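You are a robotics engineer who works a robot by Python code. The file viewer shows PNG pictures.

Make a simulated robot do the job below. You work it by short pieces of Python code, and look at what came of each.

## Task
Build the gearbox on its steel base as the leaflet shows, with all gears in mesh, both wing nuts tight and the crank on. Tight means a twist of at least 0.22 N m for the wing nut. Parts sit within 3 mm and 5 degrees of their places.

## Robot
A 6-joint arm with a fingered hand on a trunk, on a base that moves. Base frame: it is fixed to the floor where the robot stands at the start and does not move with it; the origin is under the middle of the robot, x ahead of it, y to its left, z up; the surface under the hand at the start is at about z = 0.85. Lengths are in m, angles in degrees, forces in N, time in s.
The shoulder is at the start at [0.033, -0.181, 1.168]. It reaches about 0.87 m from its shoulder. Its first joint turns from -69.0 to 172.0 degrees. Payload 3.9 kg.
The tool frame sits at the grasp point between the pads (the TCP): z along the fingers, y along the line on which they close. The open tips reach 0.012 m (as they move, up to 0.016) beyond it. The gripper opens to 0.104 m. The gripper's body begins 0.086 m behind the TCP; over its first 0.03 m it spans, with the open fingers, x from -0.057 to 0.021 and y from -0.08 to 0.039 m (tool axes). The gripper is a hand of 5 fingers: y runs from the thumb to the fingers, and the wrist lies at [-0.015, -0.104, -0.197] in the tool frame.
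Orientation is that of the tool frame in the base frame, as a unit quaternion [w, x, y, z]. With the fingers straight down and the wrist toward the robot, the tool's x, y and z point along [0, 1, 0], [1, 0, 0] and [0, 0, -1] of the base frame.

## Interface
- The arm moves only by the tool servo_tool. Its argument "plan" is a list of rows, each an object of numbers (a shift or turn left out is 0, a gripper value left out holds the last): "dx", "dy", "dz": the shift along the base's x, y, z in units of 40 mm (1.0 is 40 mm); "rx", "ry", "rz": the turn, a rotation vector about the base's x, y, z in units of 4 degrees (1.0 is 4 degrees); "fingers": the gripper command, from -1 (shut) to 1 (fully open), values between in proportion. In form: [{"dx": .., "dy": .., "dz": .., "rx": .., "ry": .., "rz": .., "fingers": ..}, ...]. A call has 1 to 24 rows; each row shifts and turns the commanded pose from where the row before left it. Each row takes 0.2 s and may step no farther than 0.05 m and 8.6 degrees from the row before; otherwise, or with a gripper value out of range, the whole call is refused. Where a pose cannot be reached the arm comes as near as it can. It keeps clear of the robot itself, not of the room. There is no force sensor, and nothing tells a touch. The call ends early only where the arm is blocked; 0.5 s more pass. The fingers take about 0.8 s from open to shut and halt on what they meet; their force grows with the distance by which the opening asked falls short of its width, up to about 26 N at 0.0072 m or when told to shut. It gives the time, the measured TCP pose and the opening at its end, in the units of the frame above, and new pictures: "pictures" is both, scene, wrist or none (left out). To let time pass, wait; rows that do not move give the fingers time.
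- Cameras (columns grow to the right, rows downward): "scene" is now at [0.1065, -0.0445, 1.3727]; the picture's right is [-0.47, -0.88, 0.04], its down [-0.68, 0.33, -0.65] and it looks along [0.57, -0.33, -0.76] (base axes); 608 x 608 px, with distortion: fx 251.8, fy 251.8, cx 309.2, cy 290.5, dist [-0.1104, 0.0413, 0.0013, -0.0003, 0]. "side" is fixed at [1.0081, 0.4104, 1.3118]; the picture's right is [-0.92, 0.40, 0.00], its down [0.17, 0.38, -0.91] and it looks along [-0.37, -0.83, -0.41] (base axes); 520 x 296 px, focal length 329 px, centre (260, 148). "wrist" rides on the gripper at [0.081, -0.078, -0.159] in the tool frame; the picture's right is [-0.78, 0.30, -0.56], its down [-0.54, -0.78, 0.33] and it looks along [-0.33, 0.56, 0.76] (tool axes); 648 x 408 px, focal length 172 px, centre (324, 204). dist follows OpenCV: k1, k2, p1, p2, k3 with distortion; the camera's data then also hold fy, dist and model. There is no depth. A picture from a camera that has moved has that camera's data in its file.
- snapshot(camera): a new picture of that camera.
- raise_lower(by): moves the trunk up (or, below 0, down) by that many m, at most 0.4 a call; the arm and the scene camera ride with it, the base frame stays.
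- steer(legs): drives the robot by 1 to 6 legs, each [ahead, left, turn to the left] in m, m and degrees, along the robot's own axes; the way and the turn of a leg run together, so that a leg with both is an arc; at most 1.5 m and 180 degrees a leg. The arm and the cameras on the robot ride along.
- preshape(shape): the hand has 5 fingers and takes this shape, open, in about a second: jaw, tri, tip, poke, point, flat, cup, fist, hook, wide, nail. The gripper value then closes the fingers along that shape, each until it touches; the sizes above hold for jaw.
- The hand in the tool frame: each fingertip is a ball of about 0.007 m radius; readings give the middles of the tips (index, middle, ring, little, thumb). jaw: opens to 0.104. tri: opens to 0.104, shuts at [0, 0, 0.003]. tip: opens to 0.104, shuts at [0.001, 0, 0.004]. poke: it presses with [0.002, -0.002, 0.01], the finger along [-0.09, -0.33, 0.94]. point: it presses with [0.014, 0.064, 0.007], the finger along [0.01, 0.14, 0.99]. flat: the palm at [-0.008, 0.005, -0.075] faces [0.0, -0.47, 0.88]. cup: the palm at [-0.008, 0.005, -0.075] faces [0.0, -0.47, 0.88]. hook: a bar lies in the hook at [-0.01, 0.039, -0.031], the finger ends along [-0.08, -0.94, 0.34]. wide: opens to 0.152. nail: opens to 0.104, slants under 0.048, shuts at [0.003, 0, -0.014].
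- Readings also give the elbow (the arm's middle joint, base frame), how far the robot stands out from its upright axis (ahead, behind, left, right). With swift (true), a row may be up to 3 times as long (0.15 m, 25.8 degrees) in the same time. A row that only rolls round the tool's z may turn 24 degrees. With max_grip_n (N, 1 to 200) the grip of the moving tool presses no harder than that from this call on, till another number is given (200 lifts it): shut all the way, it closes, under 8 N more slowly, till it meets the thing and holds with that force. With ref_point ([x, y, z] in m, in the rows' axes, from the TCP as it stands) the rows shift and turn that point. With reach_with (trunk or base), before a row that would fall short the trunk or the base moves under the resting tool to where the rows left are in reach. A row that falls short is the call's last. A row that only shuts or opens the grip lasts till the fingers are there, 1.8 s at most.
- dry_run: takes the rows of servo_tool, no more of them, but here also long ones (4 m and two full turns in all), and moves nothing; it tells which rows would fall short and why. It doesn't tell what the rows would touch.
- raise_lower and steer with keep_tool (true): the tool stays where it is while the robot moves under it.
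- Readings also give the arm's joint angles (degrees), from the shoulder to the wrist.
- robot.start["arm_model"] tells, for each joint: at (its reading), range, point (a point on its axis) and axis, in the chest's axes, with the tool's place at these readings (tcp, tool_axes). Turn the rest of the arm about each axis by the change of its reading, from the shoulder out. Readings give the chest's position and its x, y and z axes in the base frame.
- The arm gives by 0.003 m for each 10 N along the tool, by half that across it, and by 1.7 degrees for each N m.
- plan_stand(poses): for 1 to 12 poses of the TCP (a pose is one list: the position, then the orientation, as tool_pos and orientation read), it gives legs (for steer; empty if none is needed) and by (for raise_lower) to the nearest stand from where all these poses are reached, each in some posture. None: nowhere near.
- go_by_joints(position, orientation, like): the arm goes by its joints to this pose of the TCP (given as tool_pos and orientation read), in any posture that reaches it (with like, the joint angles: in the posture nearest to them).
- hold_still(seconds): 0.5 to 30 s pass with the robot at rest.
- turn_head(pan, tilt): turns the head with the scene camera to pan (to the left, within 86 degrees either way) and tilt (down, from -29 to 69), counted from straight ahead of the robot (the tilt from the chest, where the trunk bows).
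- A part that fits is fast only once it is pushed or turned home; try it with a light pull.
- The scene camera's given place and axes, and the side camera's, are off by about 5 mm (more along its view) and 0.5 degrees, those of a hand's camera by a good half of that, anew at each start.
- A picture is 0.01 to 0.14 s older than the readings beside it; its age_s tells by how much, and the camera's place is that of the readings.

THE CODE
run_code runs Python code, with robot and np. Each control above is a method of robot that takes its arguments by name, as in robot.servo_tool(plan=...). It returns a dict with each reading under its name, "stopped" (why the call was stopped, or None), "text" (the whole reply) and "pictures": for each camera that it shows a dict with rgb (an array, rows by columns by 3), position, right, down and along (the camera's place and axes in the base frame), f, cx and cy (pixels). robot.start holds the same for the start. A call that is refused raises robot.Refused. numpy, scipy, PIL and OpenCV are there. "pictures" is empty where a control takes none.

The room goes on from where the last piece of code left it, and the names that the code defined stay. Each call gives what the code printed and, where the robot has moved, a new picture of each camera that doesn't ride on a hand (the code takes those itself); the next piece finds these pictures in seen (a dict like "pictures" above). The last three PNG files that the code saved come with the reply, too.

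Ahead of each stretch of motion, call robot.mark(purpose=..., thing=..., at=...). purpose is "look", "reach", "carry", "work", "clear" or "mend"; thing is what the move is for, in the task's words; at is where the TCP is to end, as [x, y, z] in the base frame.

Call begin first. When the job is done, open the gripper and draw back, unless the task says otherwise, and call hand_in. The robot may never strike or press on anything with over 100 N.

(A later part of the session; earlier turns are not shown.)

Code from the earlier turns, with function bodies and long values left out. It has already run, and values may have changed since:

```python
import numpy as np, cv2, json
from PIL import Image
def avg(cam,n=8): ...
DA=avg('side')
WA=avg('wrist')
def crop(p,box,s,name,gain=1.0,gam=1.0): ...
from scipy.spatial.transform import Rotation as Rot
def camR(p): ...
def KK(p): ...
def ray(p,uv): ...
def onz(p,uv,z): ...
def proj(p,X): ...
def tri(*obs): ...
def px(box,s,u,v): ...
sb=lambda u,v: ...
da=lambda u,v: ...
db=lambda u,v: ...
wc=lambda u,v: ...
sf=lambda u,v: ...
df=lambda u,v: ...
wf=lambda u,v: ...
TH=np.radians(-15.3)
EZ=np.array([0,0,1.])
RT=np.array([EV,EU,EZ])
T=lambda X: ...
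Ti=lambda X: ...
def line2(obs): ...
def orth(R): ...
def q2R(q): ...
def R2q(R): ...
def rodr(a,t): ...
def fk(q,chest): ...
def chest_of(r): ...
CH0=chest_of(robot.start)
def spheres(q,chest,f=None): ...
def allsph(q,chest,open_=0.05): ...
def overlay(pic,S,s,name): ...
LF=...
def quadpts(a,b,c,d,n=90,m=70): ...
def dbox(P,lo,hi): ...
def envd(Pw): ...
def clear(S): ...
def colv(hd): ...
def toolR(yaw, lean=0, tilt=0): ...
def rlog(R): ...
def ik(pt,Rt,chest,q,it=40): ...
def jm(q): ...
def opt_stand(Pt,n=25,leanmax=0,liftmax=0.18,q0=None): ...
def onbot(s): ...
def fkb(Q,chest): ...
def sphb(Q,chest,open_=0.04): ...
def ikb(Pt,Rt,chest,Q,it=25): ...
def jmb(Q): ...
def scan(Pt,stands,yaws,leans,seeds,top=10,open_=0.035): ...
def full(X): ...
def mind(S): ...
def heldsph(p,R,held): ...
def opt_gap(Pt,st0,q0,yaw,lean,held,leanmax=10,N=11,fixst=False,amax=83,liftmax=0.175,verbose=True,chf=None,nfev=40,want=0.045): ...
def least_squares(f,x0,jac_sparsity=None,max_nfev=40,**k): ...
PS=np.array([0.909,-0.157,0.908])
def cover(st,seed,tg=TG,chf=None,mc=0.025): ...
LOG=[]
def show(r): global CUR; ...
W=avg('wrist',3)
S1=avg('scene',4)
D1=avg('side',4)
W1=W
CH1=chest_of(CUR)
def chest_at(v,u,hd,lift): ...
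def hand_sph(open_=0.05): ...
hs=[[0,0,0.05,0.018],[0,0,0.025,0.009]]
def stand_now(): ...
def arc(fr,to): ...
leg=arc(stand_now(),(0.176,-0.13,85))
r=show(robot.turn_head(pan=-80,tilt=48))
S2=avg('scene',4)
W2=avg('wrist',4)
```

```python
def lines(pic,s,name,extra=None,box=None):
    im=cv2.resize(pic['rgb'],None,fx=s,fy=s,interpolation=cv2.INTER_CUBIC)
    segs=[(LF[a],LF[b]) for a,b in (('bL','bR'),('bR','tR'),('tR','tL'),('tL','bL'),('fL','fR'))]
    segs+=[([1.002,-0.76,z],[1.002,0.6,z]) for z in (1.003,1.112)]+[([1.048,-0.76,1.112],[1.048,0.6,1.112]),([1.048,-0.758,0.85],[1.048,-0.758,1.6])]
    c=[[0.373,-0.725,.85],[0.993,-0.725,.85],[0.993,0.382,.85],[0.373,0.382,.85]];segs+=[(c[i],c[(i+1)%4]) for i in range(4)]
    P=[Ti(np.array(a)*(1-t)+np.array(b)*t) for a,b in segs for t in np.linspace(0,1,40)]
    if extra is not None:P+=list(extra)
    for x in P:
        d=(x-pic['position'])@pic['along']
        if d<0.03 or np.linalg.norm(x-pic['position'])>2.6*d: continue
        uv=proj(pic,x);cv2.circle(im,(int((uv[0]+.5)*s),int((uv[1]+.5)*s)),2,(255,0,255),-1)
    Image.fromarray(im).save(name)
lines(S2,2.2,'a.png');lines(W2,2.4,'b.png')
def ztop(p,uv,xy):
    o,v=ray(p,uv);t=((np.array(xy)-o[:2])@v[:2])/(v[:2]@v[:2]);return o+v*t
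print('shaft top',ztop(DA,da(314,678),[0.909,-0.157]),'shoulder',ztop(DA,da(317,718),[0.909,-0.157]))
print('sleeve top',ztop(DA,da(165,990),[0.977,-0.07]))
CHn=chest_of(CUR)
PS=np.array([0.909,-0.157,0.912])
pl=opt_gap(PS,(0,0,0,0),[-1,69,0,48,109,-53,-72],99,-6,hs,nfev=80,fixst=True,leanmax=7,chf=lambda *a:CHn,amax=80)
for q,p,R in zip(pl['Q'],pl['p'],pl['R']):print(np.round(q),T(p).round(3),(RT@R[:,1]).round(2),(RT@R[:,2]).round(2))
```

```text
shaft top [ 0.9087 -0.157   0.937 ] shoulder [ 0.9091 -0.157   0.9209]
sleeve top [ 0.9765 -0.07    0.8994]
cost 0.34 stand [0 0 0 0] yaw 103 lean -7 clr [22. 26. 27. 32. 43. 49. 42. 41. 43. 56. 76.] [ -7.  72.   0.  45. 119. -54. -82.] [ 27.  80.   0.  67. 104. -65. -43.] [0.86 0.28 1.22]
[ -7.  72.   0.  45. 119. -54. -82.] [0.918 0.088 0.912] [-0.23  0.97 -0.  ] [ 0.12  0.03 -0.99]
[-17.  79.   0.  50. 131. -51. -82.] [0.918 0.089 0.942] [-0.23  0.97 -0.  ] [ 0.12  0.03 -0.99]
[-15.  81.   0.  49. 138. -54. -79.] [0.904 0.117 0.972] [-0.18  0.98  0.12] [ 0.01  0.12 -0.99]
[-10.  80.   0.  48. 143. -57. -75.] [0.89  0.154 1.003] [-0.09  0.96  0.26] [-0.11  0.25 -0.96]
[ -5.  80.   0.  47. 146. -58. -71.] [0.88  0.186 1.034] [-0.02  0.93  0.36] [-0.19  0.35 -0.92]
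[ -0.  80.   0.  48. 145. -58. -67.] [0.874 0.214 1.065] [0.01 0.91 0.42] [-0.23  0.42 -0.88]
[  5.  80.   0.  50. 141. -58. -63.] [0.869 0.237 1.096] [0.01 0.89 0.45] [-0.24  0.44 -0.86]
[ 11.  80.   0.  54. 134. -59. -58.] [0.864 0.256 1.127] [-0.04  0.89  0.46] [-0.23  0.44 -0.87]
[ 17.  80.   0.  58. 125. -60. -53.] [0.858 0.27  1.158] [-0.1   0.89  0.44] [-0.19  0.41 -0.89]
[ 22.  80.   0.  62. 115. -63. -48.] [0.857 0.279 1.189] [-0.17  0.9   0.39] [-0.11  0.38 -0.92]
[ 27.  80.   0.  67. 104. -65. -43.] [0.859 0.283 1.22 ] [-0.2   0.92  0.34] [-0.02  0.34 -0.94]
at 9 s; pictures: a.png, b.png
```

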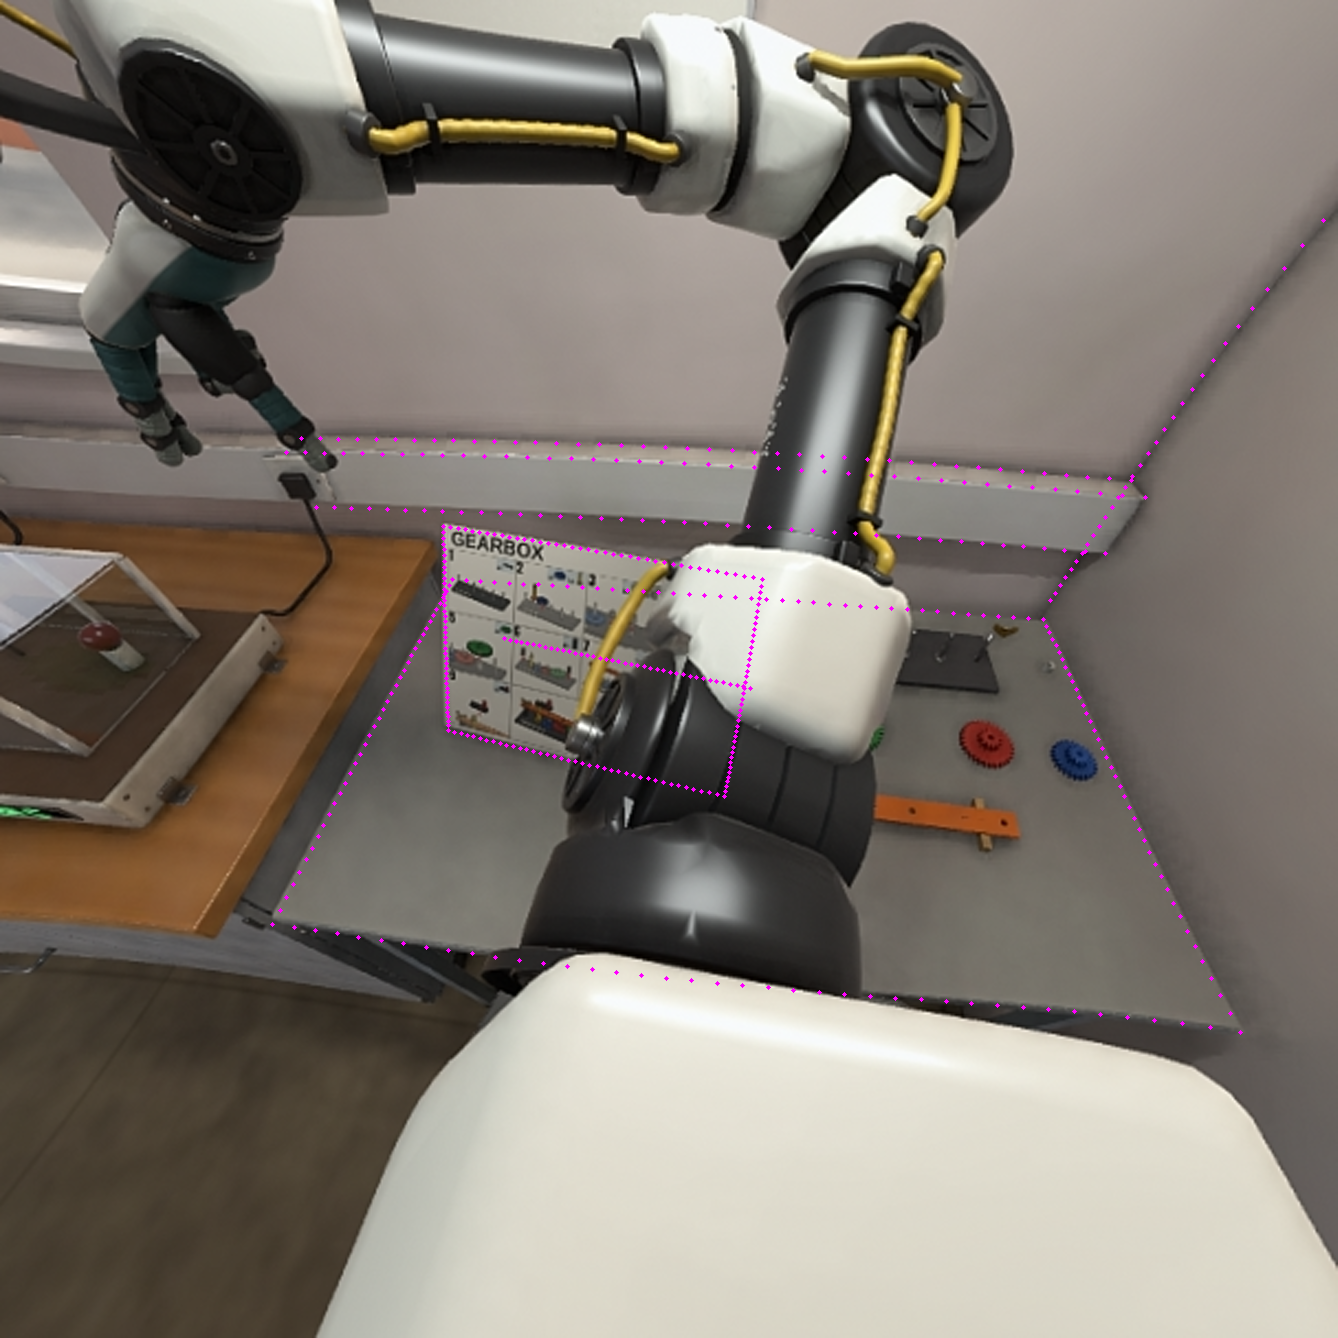

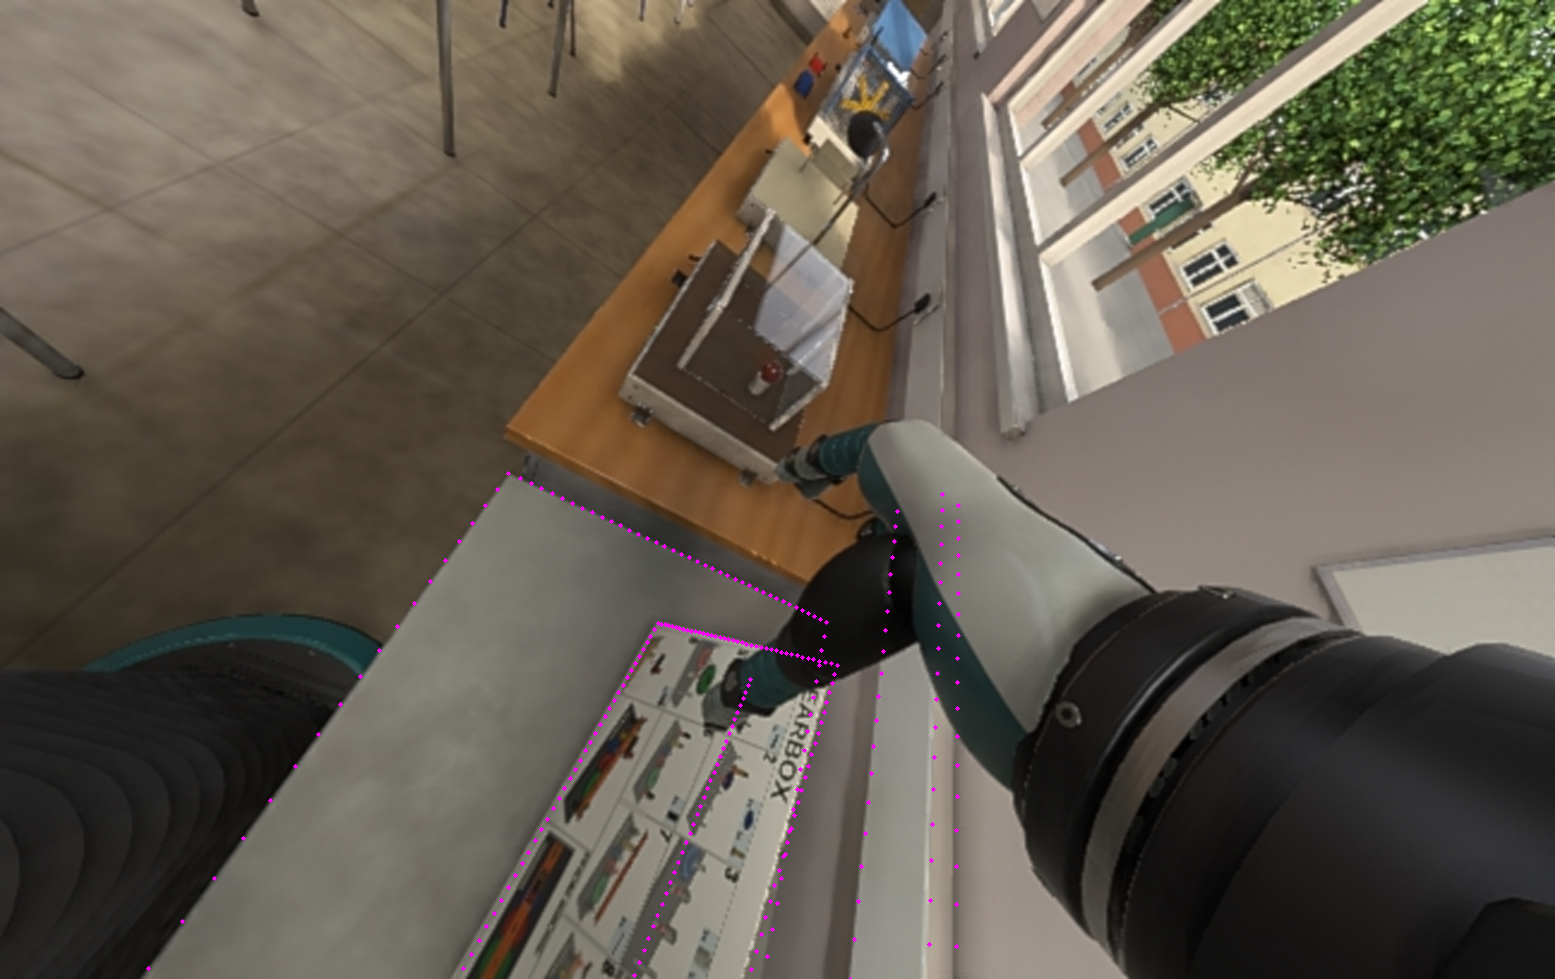

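```python
from scipy.interpolate import PchipInterpolator, CubicSpline
def pose(r=None):
    r=r or CUR;return np.array(r['tool_pos']),q2R(r['orientation'])
def jcheck(qa,qb,ch,open_=0.1,held=None):
    Q=np.array([np.array(qa)*(1-t)+np.array(qb)*t for t in np.linspace(0,1,21)]);S,p,R=sphb(Q,ch,open_)
    if held is not None:S=np.concatenate([S,heldsph(p,R,held)],1)
    return mind(S).min(1),p
d,p=jcheck(CUR['joint angles'],pl['Q'][-1],CHn);print(d.round(3),[T(x).round(2) for x in p[::4]])
def path(wps,step=0.025,rstep=5.0,ease=True,start=None):
    # smooth spline through way points, returns list of poses one per row
    p0,R0=start or pose()
    P=np.array([p0]+[w[0] for w in wps]);Rs=[R0]+[w[1] for w in wps]
    rv=[np.zeros(3)]
    for a,b in zip(Rs[:-1],Rs[1:]):rv.append(rv[-1]+rlog(b@a.T))
    st=np.broadcast_to(np.array(step,float),(len(wps),))
    L=np.r_[0,np.cumsum([max(np.linalg.norm(P[i+1]-P[i])/st[i],np.degrees(np.linalg.norm(rv[i+1]-rv[i]))/rstep,0.05) for i in range(len(wps))])]
    f=PchipInterpolator(L,P,axis=0)
    from scipy.spatial.transform import Slerp
    sl=Slerp(L,Rot.from_matrix(np.array(Rs)))
    n=max(1,int(np.ceil(L[-1]*1.12+(1 if ease and L[-1]>1.5 else 0))))
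    w=np.ones(n)
    if ease and n>=4: w[0]=0.55;w[-1]=0.45
    s=np.minimum(np.cumsum(w)/w.sum()*L[-1],L[-1])
    return [(f(t),sl(t).as_matrix()) for t in s]
def check(poses,open_=0.04,held=None,ch=None,q=None,verbose=True):
    ch=ch or chest_of(CUR);q=np.array(CUR['joint angles'] if q is None else q,float);Q=[];E=[]
    p0,R0=pose();pf,Rf=fk(np.array(CUR['joint angles']),chest_of(CUR))[:2];off=pf-p0
    for p,R in poses:
        q,e=ik(p+off,R,ch,q);Q.append(q);E.append(e)
    Q=np.array(Q);S,p,R=sphb(Q,ch,open_);S[...,:3]-=off;p=p-off
    if held is not None:S=np.concatenate([S,heldsph(p,R,held)],1)
    c=clear(S);dq=np.abs(np.diff(np.vstack([CUR['joint angles'],Q]),axis=0)).max(1)
    if verbose:print('rows',len(poses),'ikerr %.4f'%max(E),'jm %.0f'%jmb(Q).min(),'maxdq %.0f'%dq.max(),'alpha %.0f..%.0f'%(Q[:,1].min(),Q[:,1].max()),'elb min %.0f'%Q[:,3].min(),'|j6| min %.0f'%np.abs(Q[:,5]).min(),{k:round(float(v.min()),3) for k,v in c.items() if v.min()<0.1},'end',np.round(Q[-1]))
    return Q,max(E),min(v.min() for v in c.values())
def W2F(w): return float(np.clip(w/0.104*2-1,-1,1))
def rows_of(poses,fing=None,start=None):
    p,R=start or pose();rows=[]
    for i,(p2,R2) in enumerate(poses):
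        d=(p2-p)/0.04;r=np.degrees(rlog(R2@R.T))/4
        row=dict(dx=d[0],dy=d[1],dz=d[2],rx=r[0],ry=r[1],rz=r[2]);row={k:float(v) for k,v in row.items()}
        f=fing[i] if isinstance(fing,(list,np.ndarray)) else fing
        if f is not None: row['fingers']=float(f)
        rows.append(row);p,R=p2,R2
    return rows
def run(poses,fing=None,start=None,**k):
    rows=rows_of(poses,fing,start)
    nch=int(np.ceil(len(rows)/24));sz=int(np.ceil(len(rows)/nch))
    for i in range(0,len(rows),sz):
        r=robot.servo_tool(plan=rows[i:i+sz],**k)
        if r['stopped']:break
    show(r);p,R=pose()
    print('  err mm',(T(p-poses[-1][0])*1000).round(1),'deg',np.degrees(RT@rlog(R@poses[-1][1].T)).round(2))
    return r
if d.min()>0.03:
    r=show(robot.go_by_joints(position=[float(x) for x in pl['p'][-1]],orientation=R2q(pl['R'][-1]),like=[float(x) for x in pl['Q'][-1]]))
    W3=avg('wrist',4);lines(W3,2.4,'a.png',extra=[[0.909,-0.157,0.85],[0.909,-0.157,0.937],[0.977,-0.07,0.9],[0.877,-0.234,0.855]])
    D3=avg('side',3);overlay(D3,allsph(CUR['joint angles'],chest_of(CUR),0.104),3,'b.png')
```

```text
[0.334 0.323 0.313 0.302 0.292 0.281 0.271 0.26  0.25  0.239 0.229 0.219 0.209 0.197 0.18  0.164 0.149 0.136 0.123 0.108 0.093] [array([0.56, 0.21, 1.37]), array([0.61, 0.24, 1.39]), array([0.68, 0.26, 1.39]), array([0.75, 0.28, 1.36]), array([0.81, 0.28, 1.3 ]), array([0.86, 0.28, 1.22])]
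t 12.3 stop None T [0.8589 0.2833 1.2207] yaw 102.2 z [-0.0173  0.3423 -0.9394] w 0.1021 q [24.0, 81.9, 0.0, 68.8, 107.1, -62.7, -42.3]
  stand [ 0.1686 -0.1235] 85.5 chest [0.1292, -0.1962, 1.3435] trunk [-0.447, 0.011] tips [[0.009, 0.0578, 0.0033], [-0.0088, 0.0586, 0.004], [-0.0249, -0.0068, -0.0546], [-0.0361, -0.0096, -0.0626], [0.0, -0.0602, 0.0022]]
at 12 s; pictures: scene, side, a.png, b.png
```

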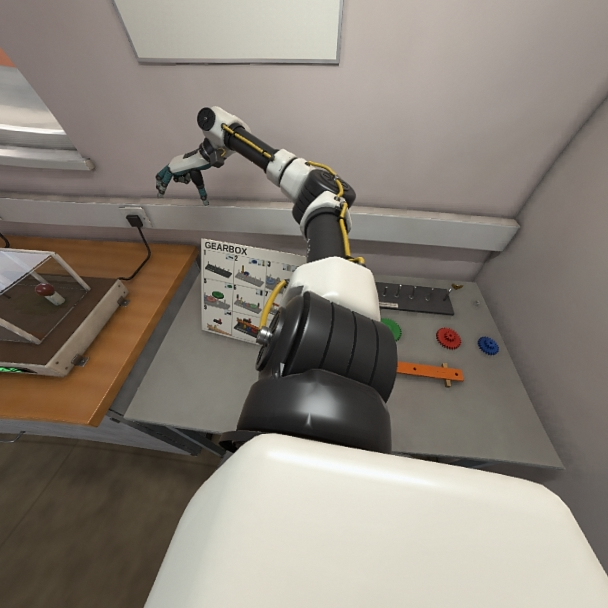

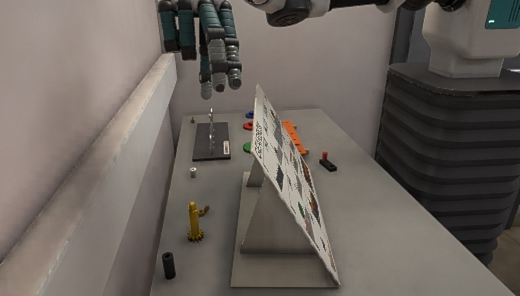

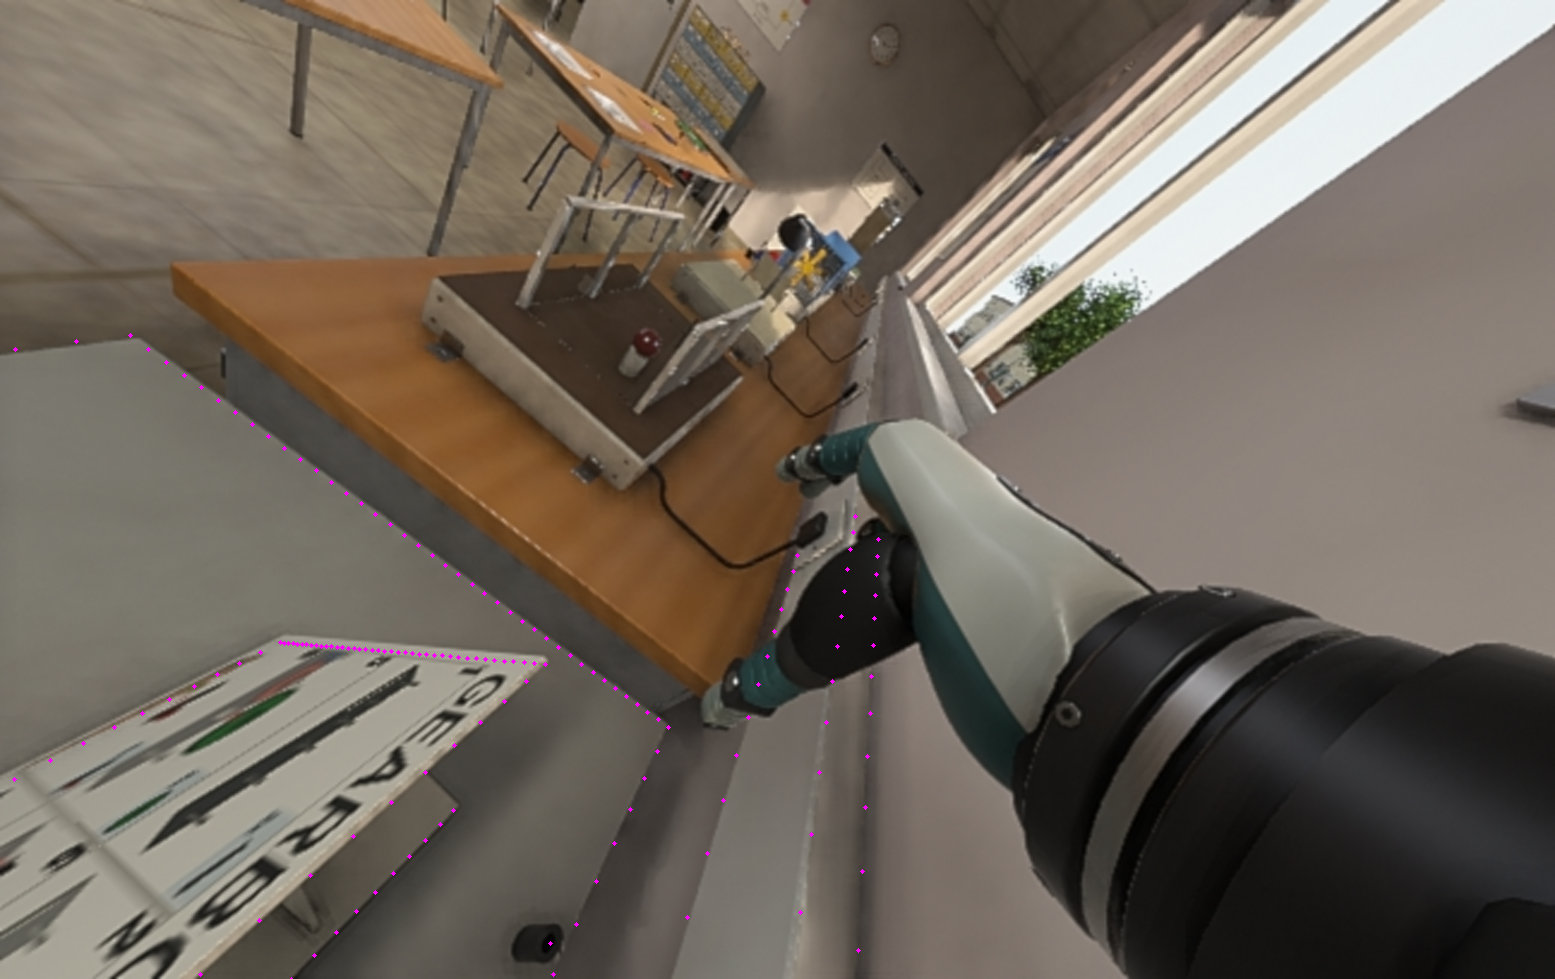

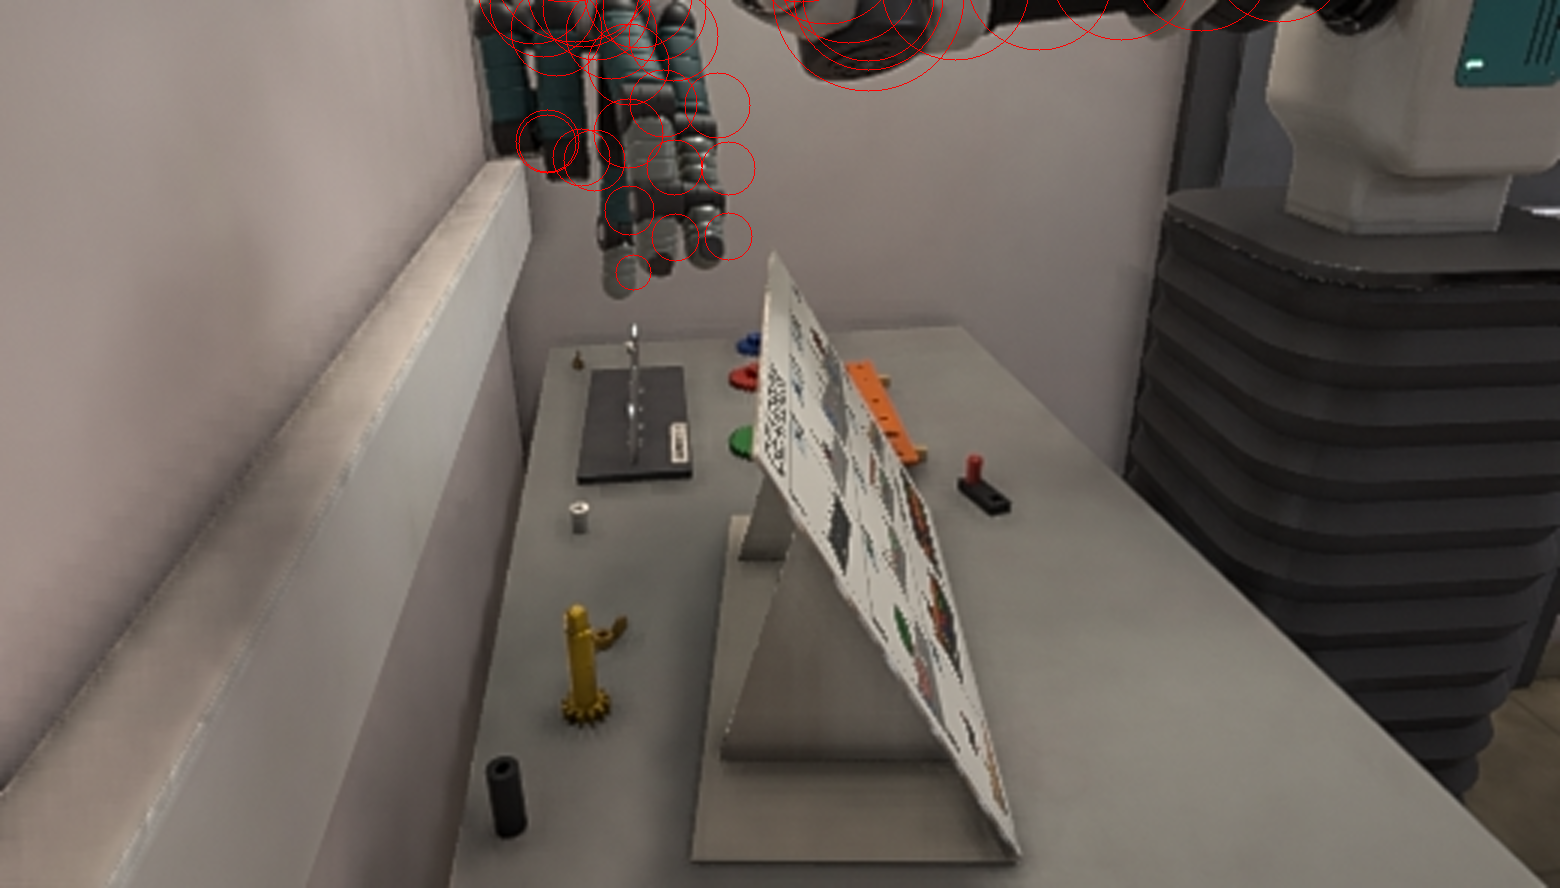

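```python
pf,Rf=fk(np.array(CUR['joint angles']),chest_of(CUR))[:2];p0,R0=pose()
print('fk off (table)',T(pf-p0)*1000,'chest',chest_of(CUR)[1].T@(pf-p0)*1000,np.degrees(rlog(Rf@R0.T)))
off=pf-p0
CHn=(chest_of(CUR)[0]-off,chest_of(CUR)[1])
pl=opt_gap(PS,(0,0,0,0),[-7,72,0,45,119,-54,-82],103,-6,hs,nfev=80,fixst=True,leanmax=7,chf=lambda *a:CHn,amax=80)
for q,p,R in zip(pl['Q'],pl['p'],pl['R']):print(np.round(q),T(p).round(3),(RT@R[:,1]).round(2),(RT@R[:,2]).round(2))
wps=[(pl['p'][i],pl['R'][i]) for i in range(9,-1,-1)]
ps=path(wps,0.028);Q,e,c=check(ps)
print(robot.dry_run(plan=rows_of(ps))['text'])
ps=path(wps[:7],0.028);Q,e,c=check(ps)
if e<1e-3 and c>0.025:
    run(ps,fing=list(np.linspace(0.6,W2F(0.042),4))+[W2F(0.042)]*30)
    W4=avg('wrist',4);lines(W4,2.4,'a.png',extra=[[0.909,-0.157,0.85],[0.909,-0.157,0.937],[0.977,-0.07,0.9],[0.877,-0.234,0.855]])
    D4=avg('side',3);overlay(D4,allsph(CUR['joint angles'],CHn,0.042),3,'b.png')
```

```text
fk off (table) [-4.5992  0.0773  2.4764] chest [-0.2832  4.6031  2.4542] [ 0.0155 -0.141   0.004 ]
cost 0.42 stand [0 0 0 0] yaw 105 lean -7 clr [19. 23. 27. 32. 42. 44. 41. 43. 42. 53. 73.] [ -9.  73.   0.  47. 122. -53. -83.] [ 28.  80.   0.  66. 108. -67. -47.] [0.85 0.28 1.22]
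[ -9.  73.   0.  47. 122. -53. -83.] [0.918 0.088 0.912] [-0.25  0.97 -0.  ] [ 0.12  0.03 -0.99]
[-19.  81.   0.  51. 134. -51. -83.] [0.919 0.089 0.942] [-0.25  0.97 -0.  ] [ 0.12  0.03 -0.99]
[-15.  81.   0.  50. 139. -54. -82.] [0.904 0.125 0.972] [-0.23  0.96  0.13] [ 0.03  0.14 -0.99]
[ -9.  81.   0.  49. 141. -57. -79.] [0.894 0.16  1.003] [-0.18  0.95  0.25] [-0.06  0.25 -0.97]
[ -3.  80.   0.  49. 141. -58. -75.] [0.885 0.191 1.034] [-0.14  0.93  0.34] [-0.12  0.33 -0.94]
[  2.  80.   0.  51. 139. -59. -70.] [0.877 0.218 1.065] [-0.13  0.91  0.39] [-0.16  0.37 -0.91]
[  7.  80.   0.  53. 135. -60. -66.] [0.87  0.24  1.096] [-0.14  0.9   0.42] [-0.17  0.4  -0.9 ]
[ 13.  80.   0.  56. 129. -61. -61.] [0.863 0.257 1.127] [-0.17  0.89  0.42] [-0.17  0.4  -0.9 ]
[ 18.  80.   0.  59. 122. -63. -56.] [0.858 0.269 1.158] [-0.21  0.89  0.41] [-0.14  0.39 -0.91]
[ 23.  80.   0.  63. 115. -65. -52.] [0.855 0.277 1.189] [-0.24  0.89  0.39] [-0.1   0.37 -0.92]
[ 28.  80.   0.  66. 108. -67. -47.] [0.854 0.281 1.22 ] [-0.26  0.9   0.35] [-0.04  0.36 -0.93]
rows 17 ikerr 0.0000 jm 23 maxdq 10 alpha 73..82 elb min 47 |j6| min 51 {'leaf': 0.027, 'duct': 0.019, 'wall': 0.061} end [ -9.  73.   0.  47. 122. -53. -83.]
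every row is in reach
fingertips at the last pose, as now bent (base frame): [[0.901, -0.098, 0.907], [0.918, -0.098, 0.908], [0.926, -0.164, 0.969], [0.936, -0.166, 0.977], [0.908, -0.217, 0.909]]
rows 12 ikerr 0.0000 jm 23 maxdq 6 alpha 80..82 elb min 49 |j6| min 57 {'leaf': 0.032, 'duct': 0.036, 'wall': 0.061} end [ -9.  81.   0.  49. 141. -57. -79.]
t 15.8 stop None T [0.8929 0.1609 1.0019] yaw 101.0 z [-0.0619  0.2463 -0.9672] w 0.042 q [-7.5, 80.0, 0.0, 48.8, 139.5, -57.3, -78.6]
  stand [ 0.1686 -0.1235] 85.5 chest [0.1294, -0.1967, 1.3435] trunk [-0.447, 0.011] tips [[0.0094, 0.0285, 0.0042], [-0.0084, 0.0283, 0.0033], [-0.0249, -0.0068, -0.0546], [-0.0367, -0.0089, -0.0616], [-0.0006, -0.029, 0.0026]]
  err mm [-0.6  0.4 -1.4] deg [0.01 0.15 0.2 ]
at 16 s; pictures: scene, side, a.png, b.png
```

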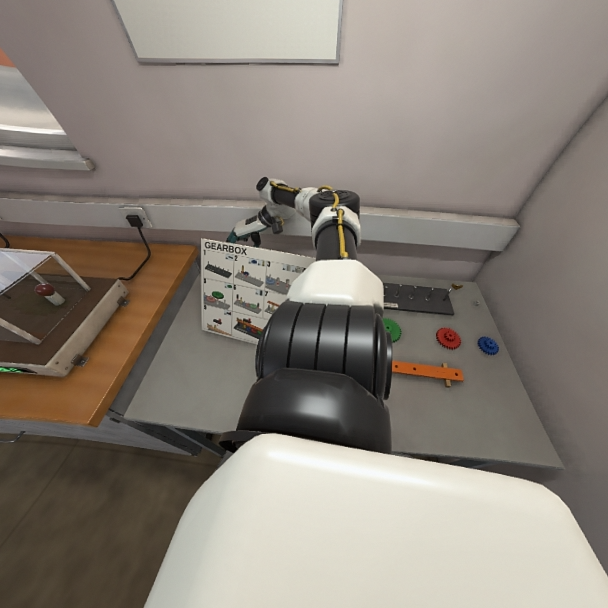

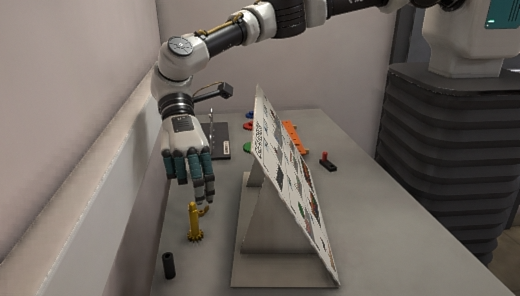

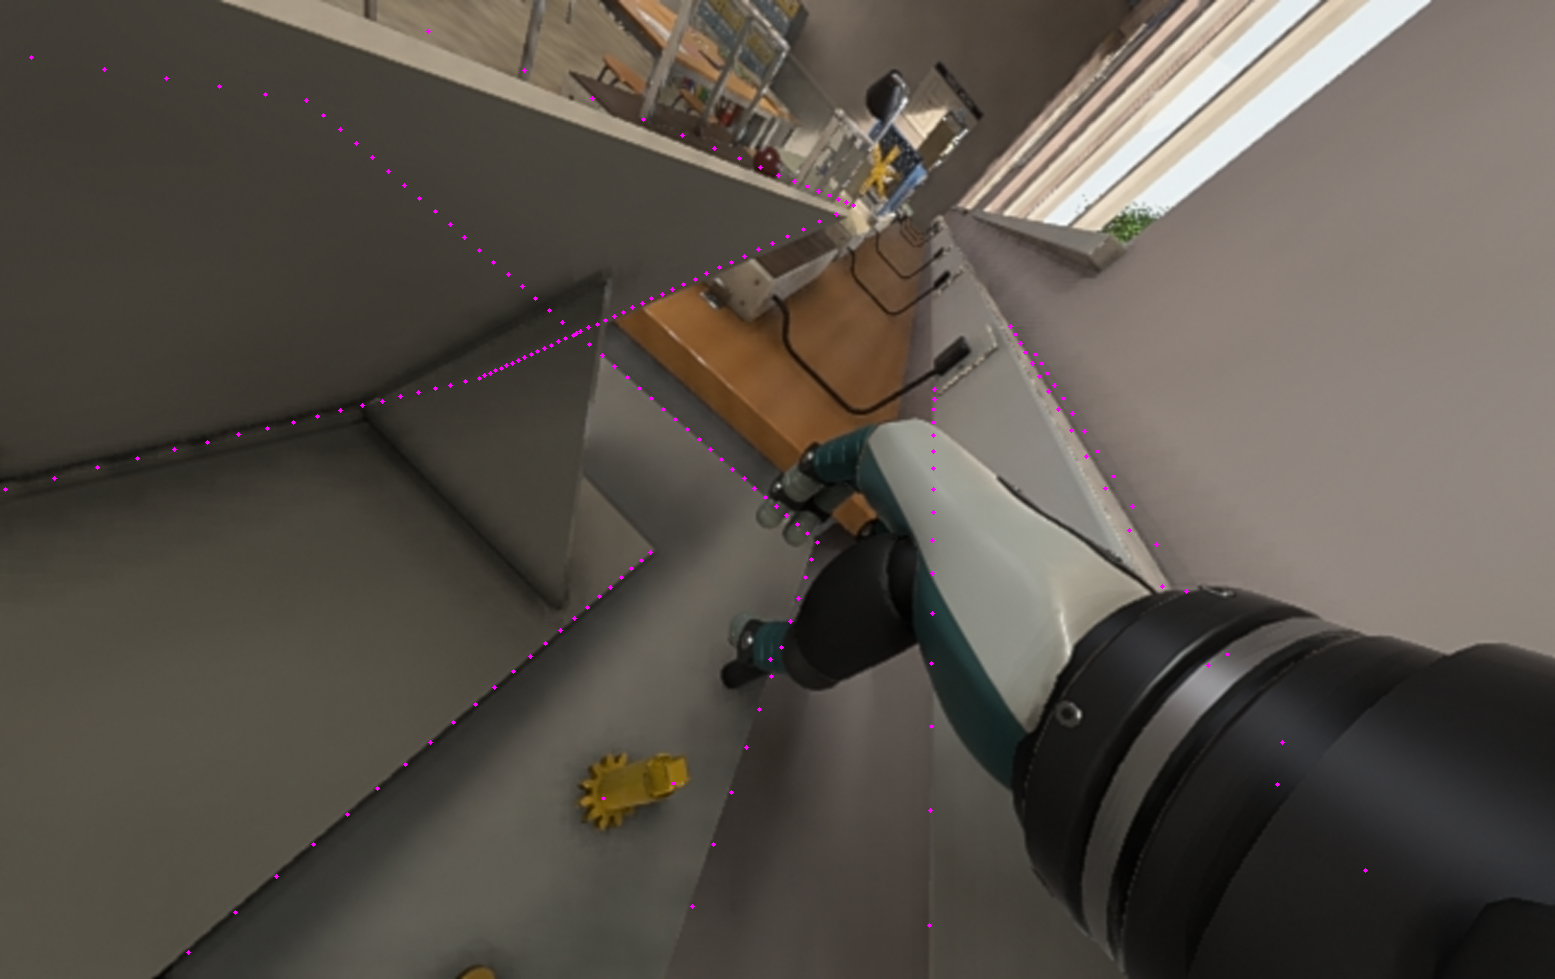

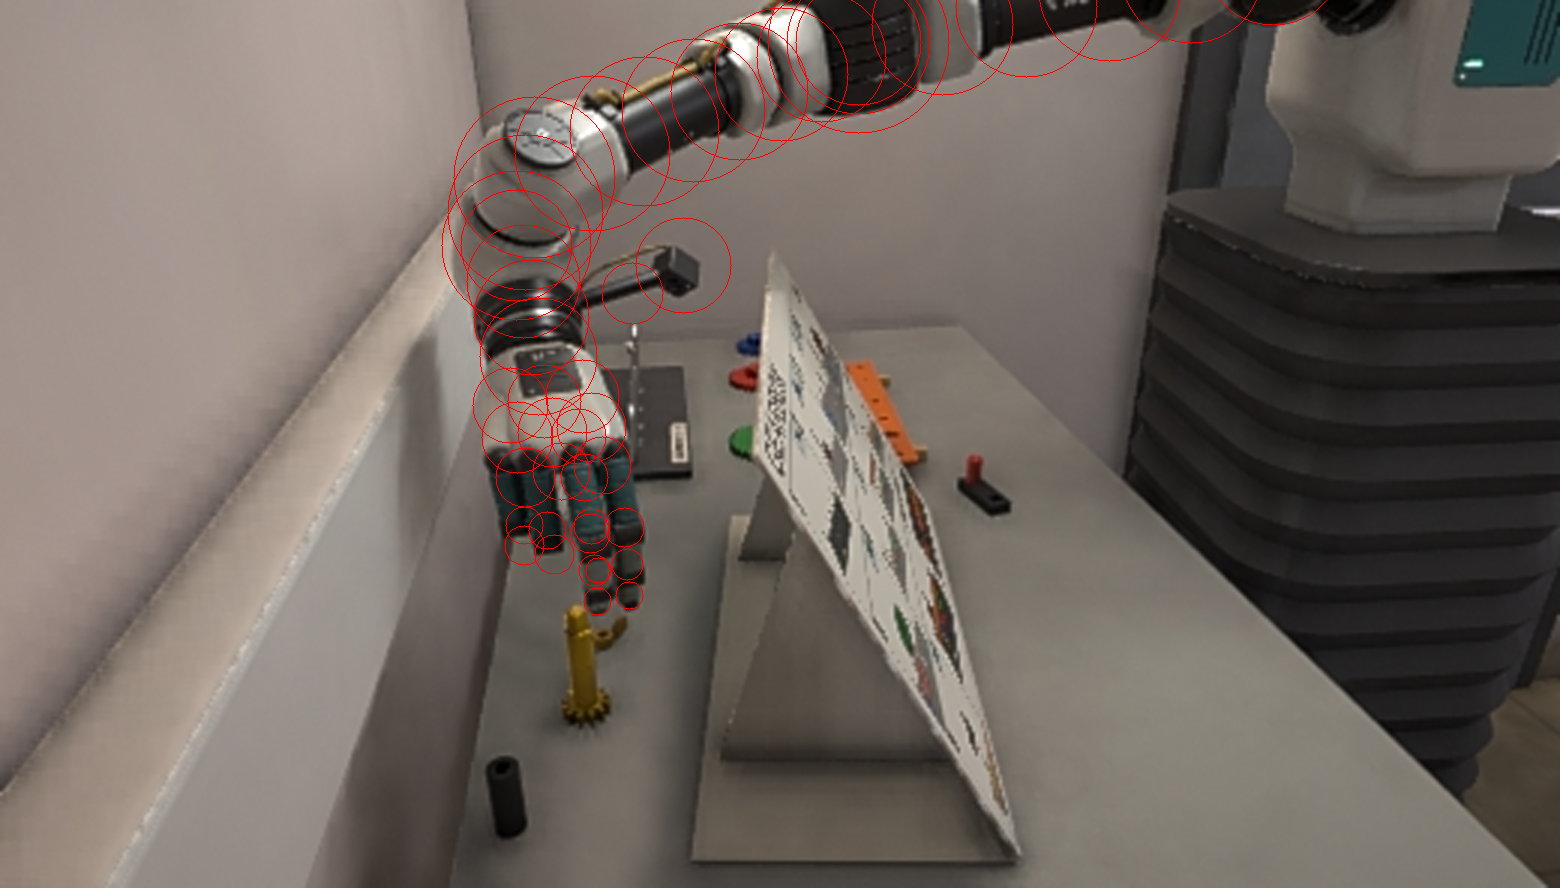

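```python
def grab(n=5,cam='wrist'):
    p=avg(cam,n);p['tp'],p['tR']=pose();p['tips']=np.array(CUR['fingertips']);return p
W4['tp'],W4['tR']=pose();W4['tips']=np.array(CUR['fingertips'])
for w,l in ((W4,LOG[-1]),(W3,LOG[-2]),(W2,LOG[-3]),(W1,LOG[1]),(WA,robot.start)):
    tp,tR=pose(l);w['tp'],w['tR'],w['tips']=tp,tR,np.array(l['fingertips'])
    print(tR.T@(w['position']-tp)*1000,(camR(w)@tR).round(4).ravel())
def circ(c,r,n=48,ax=None):
    t=np.linspace(0,2*np.pi,n,endpoint=False);P=np.c_[np.cos(t),np.sin(t),0*t]*r
    if ax is not None:P=P@np.array(ax).T
    return np.array(c,float)+P
def zoom(pic,c,half,s,name,pts=(),balls=(),gain=1.3,gam=0.75,grid=0):
    h=np.broadcast_to(half,2);x0,y0=int(c[0]-h[0]),int(c[1]-h[1]);im=pic.get('f32',pic['rgb']).astype(np.float32)
    M=np.array([[s,0,(0.5-x0)*s-0.5],[0,s,(0.5-y0)*s-0.5]],float)
    z=cv2.warpAffine(im,M,(int(2*h[0]*s),int(2*h[1]*s)),flags=cv2.INTER_CUBIC)
    z=np.ascontiguousarray((np.clip(z*gain/255,0,1)**gam*255).astype(np.uint8))
    m=lambda uv:((uv[0]+.5-x0)*s-.5,(uv[1]+.5-y0)*s-.5)
    cols=[(255,0,255),(0,255,255),(255,0,0),(0,255,0),(255,255,255)]
    for k,P in enumerate(pts):
        for uv in np.atleast_2d(proj(pic,P)):
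            a=m(uv);cv2.circle(z,(int(a[0]*16),int(a[1]*16)),24,cols[k%5],-1,cv2.LINE_AA,4)
    for x,r in balls:
        d=x-pic['position'];L=np.linalg.norm(d);d/=L;e1=np.cross(d,[0.3,0.5,0.1]);e1/=np.linalg.norm(e1)
        for uv in proj(pic,circ(x,r,24,np.array([e1,np.cross(d,e1),d]).T)):
            a=m(uv);cv2.circle(z,(int(a[0]*16),int(a[1]*16)),18,(255,60,60),-1,cv2.LINE_AA,4)
    if name: Image.fromarray(z).save(name);print(name,'origin',x0,y0,'scale',s)
    return z
def tipsw(w,idx=(0,1,4)): return [(w['tR']@w['tips'][i]+w['tp'],0.007) for i in idx]
zoom(W4,(325,235),(45,50),11,'a.png',balls=tipsw(W4),gain=1.6)
zoom(W4,(264,328),(35,28),16,'b.png',gain=1.6)
zoom(W1,(320,245),(45,70),8,'c.png',balls=tipsw(W1))
```

```text
[  80.4772  -77.7743 -160.216 ] [-0.7761  0.2966 -0.5565 -0.5352 -0.7766  0.3325 -0.3335  0.5559  0.7614]
[  80.6343  -78.7898 -159.468 ] [-0.7769  0.2945 -0.5565 -0.5341 -0.7764  0.3347 -0.3335  0.5572  0.7604]
[  81.068   -78.8855 -158.6135] [-0.7764  0.2949 -0.557  -0.5335 -0.778   0.3318 -0.3356  0.5548  0.7613]
[  81.826   -78.274  -159.7953] [-0.776   0.297  -0.5564 -0.5348 -0.7775  0.331  -0.3343  0.5544  0.7622]
[  81.6764  -78.5764 -158.227 ] [-0.7775  0.2966 -0.5545 -0.5337 -0.7776  0.3325 -0.3325  0.5544  0.7629]
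a.png origin 280 185 scale 11
b.png origin 229 300 scale 16
c.png origin 275 175 scale 8
at 16 s; pictures: a.png, b.png, c.png
```

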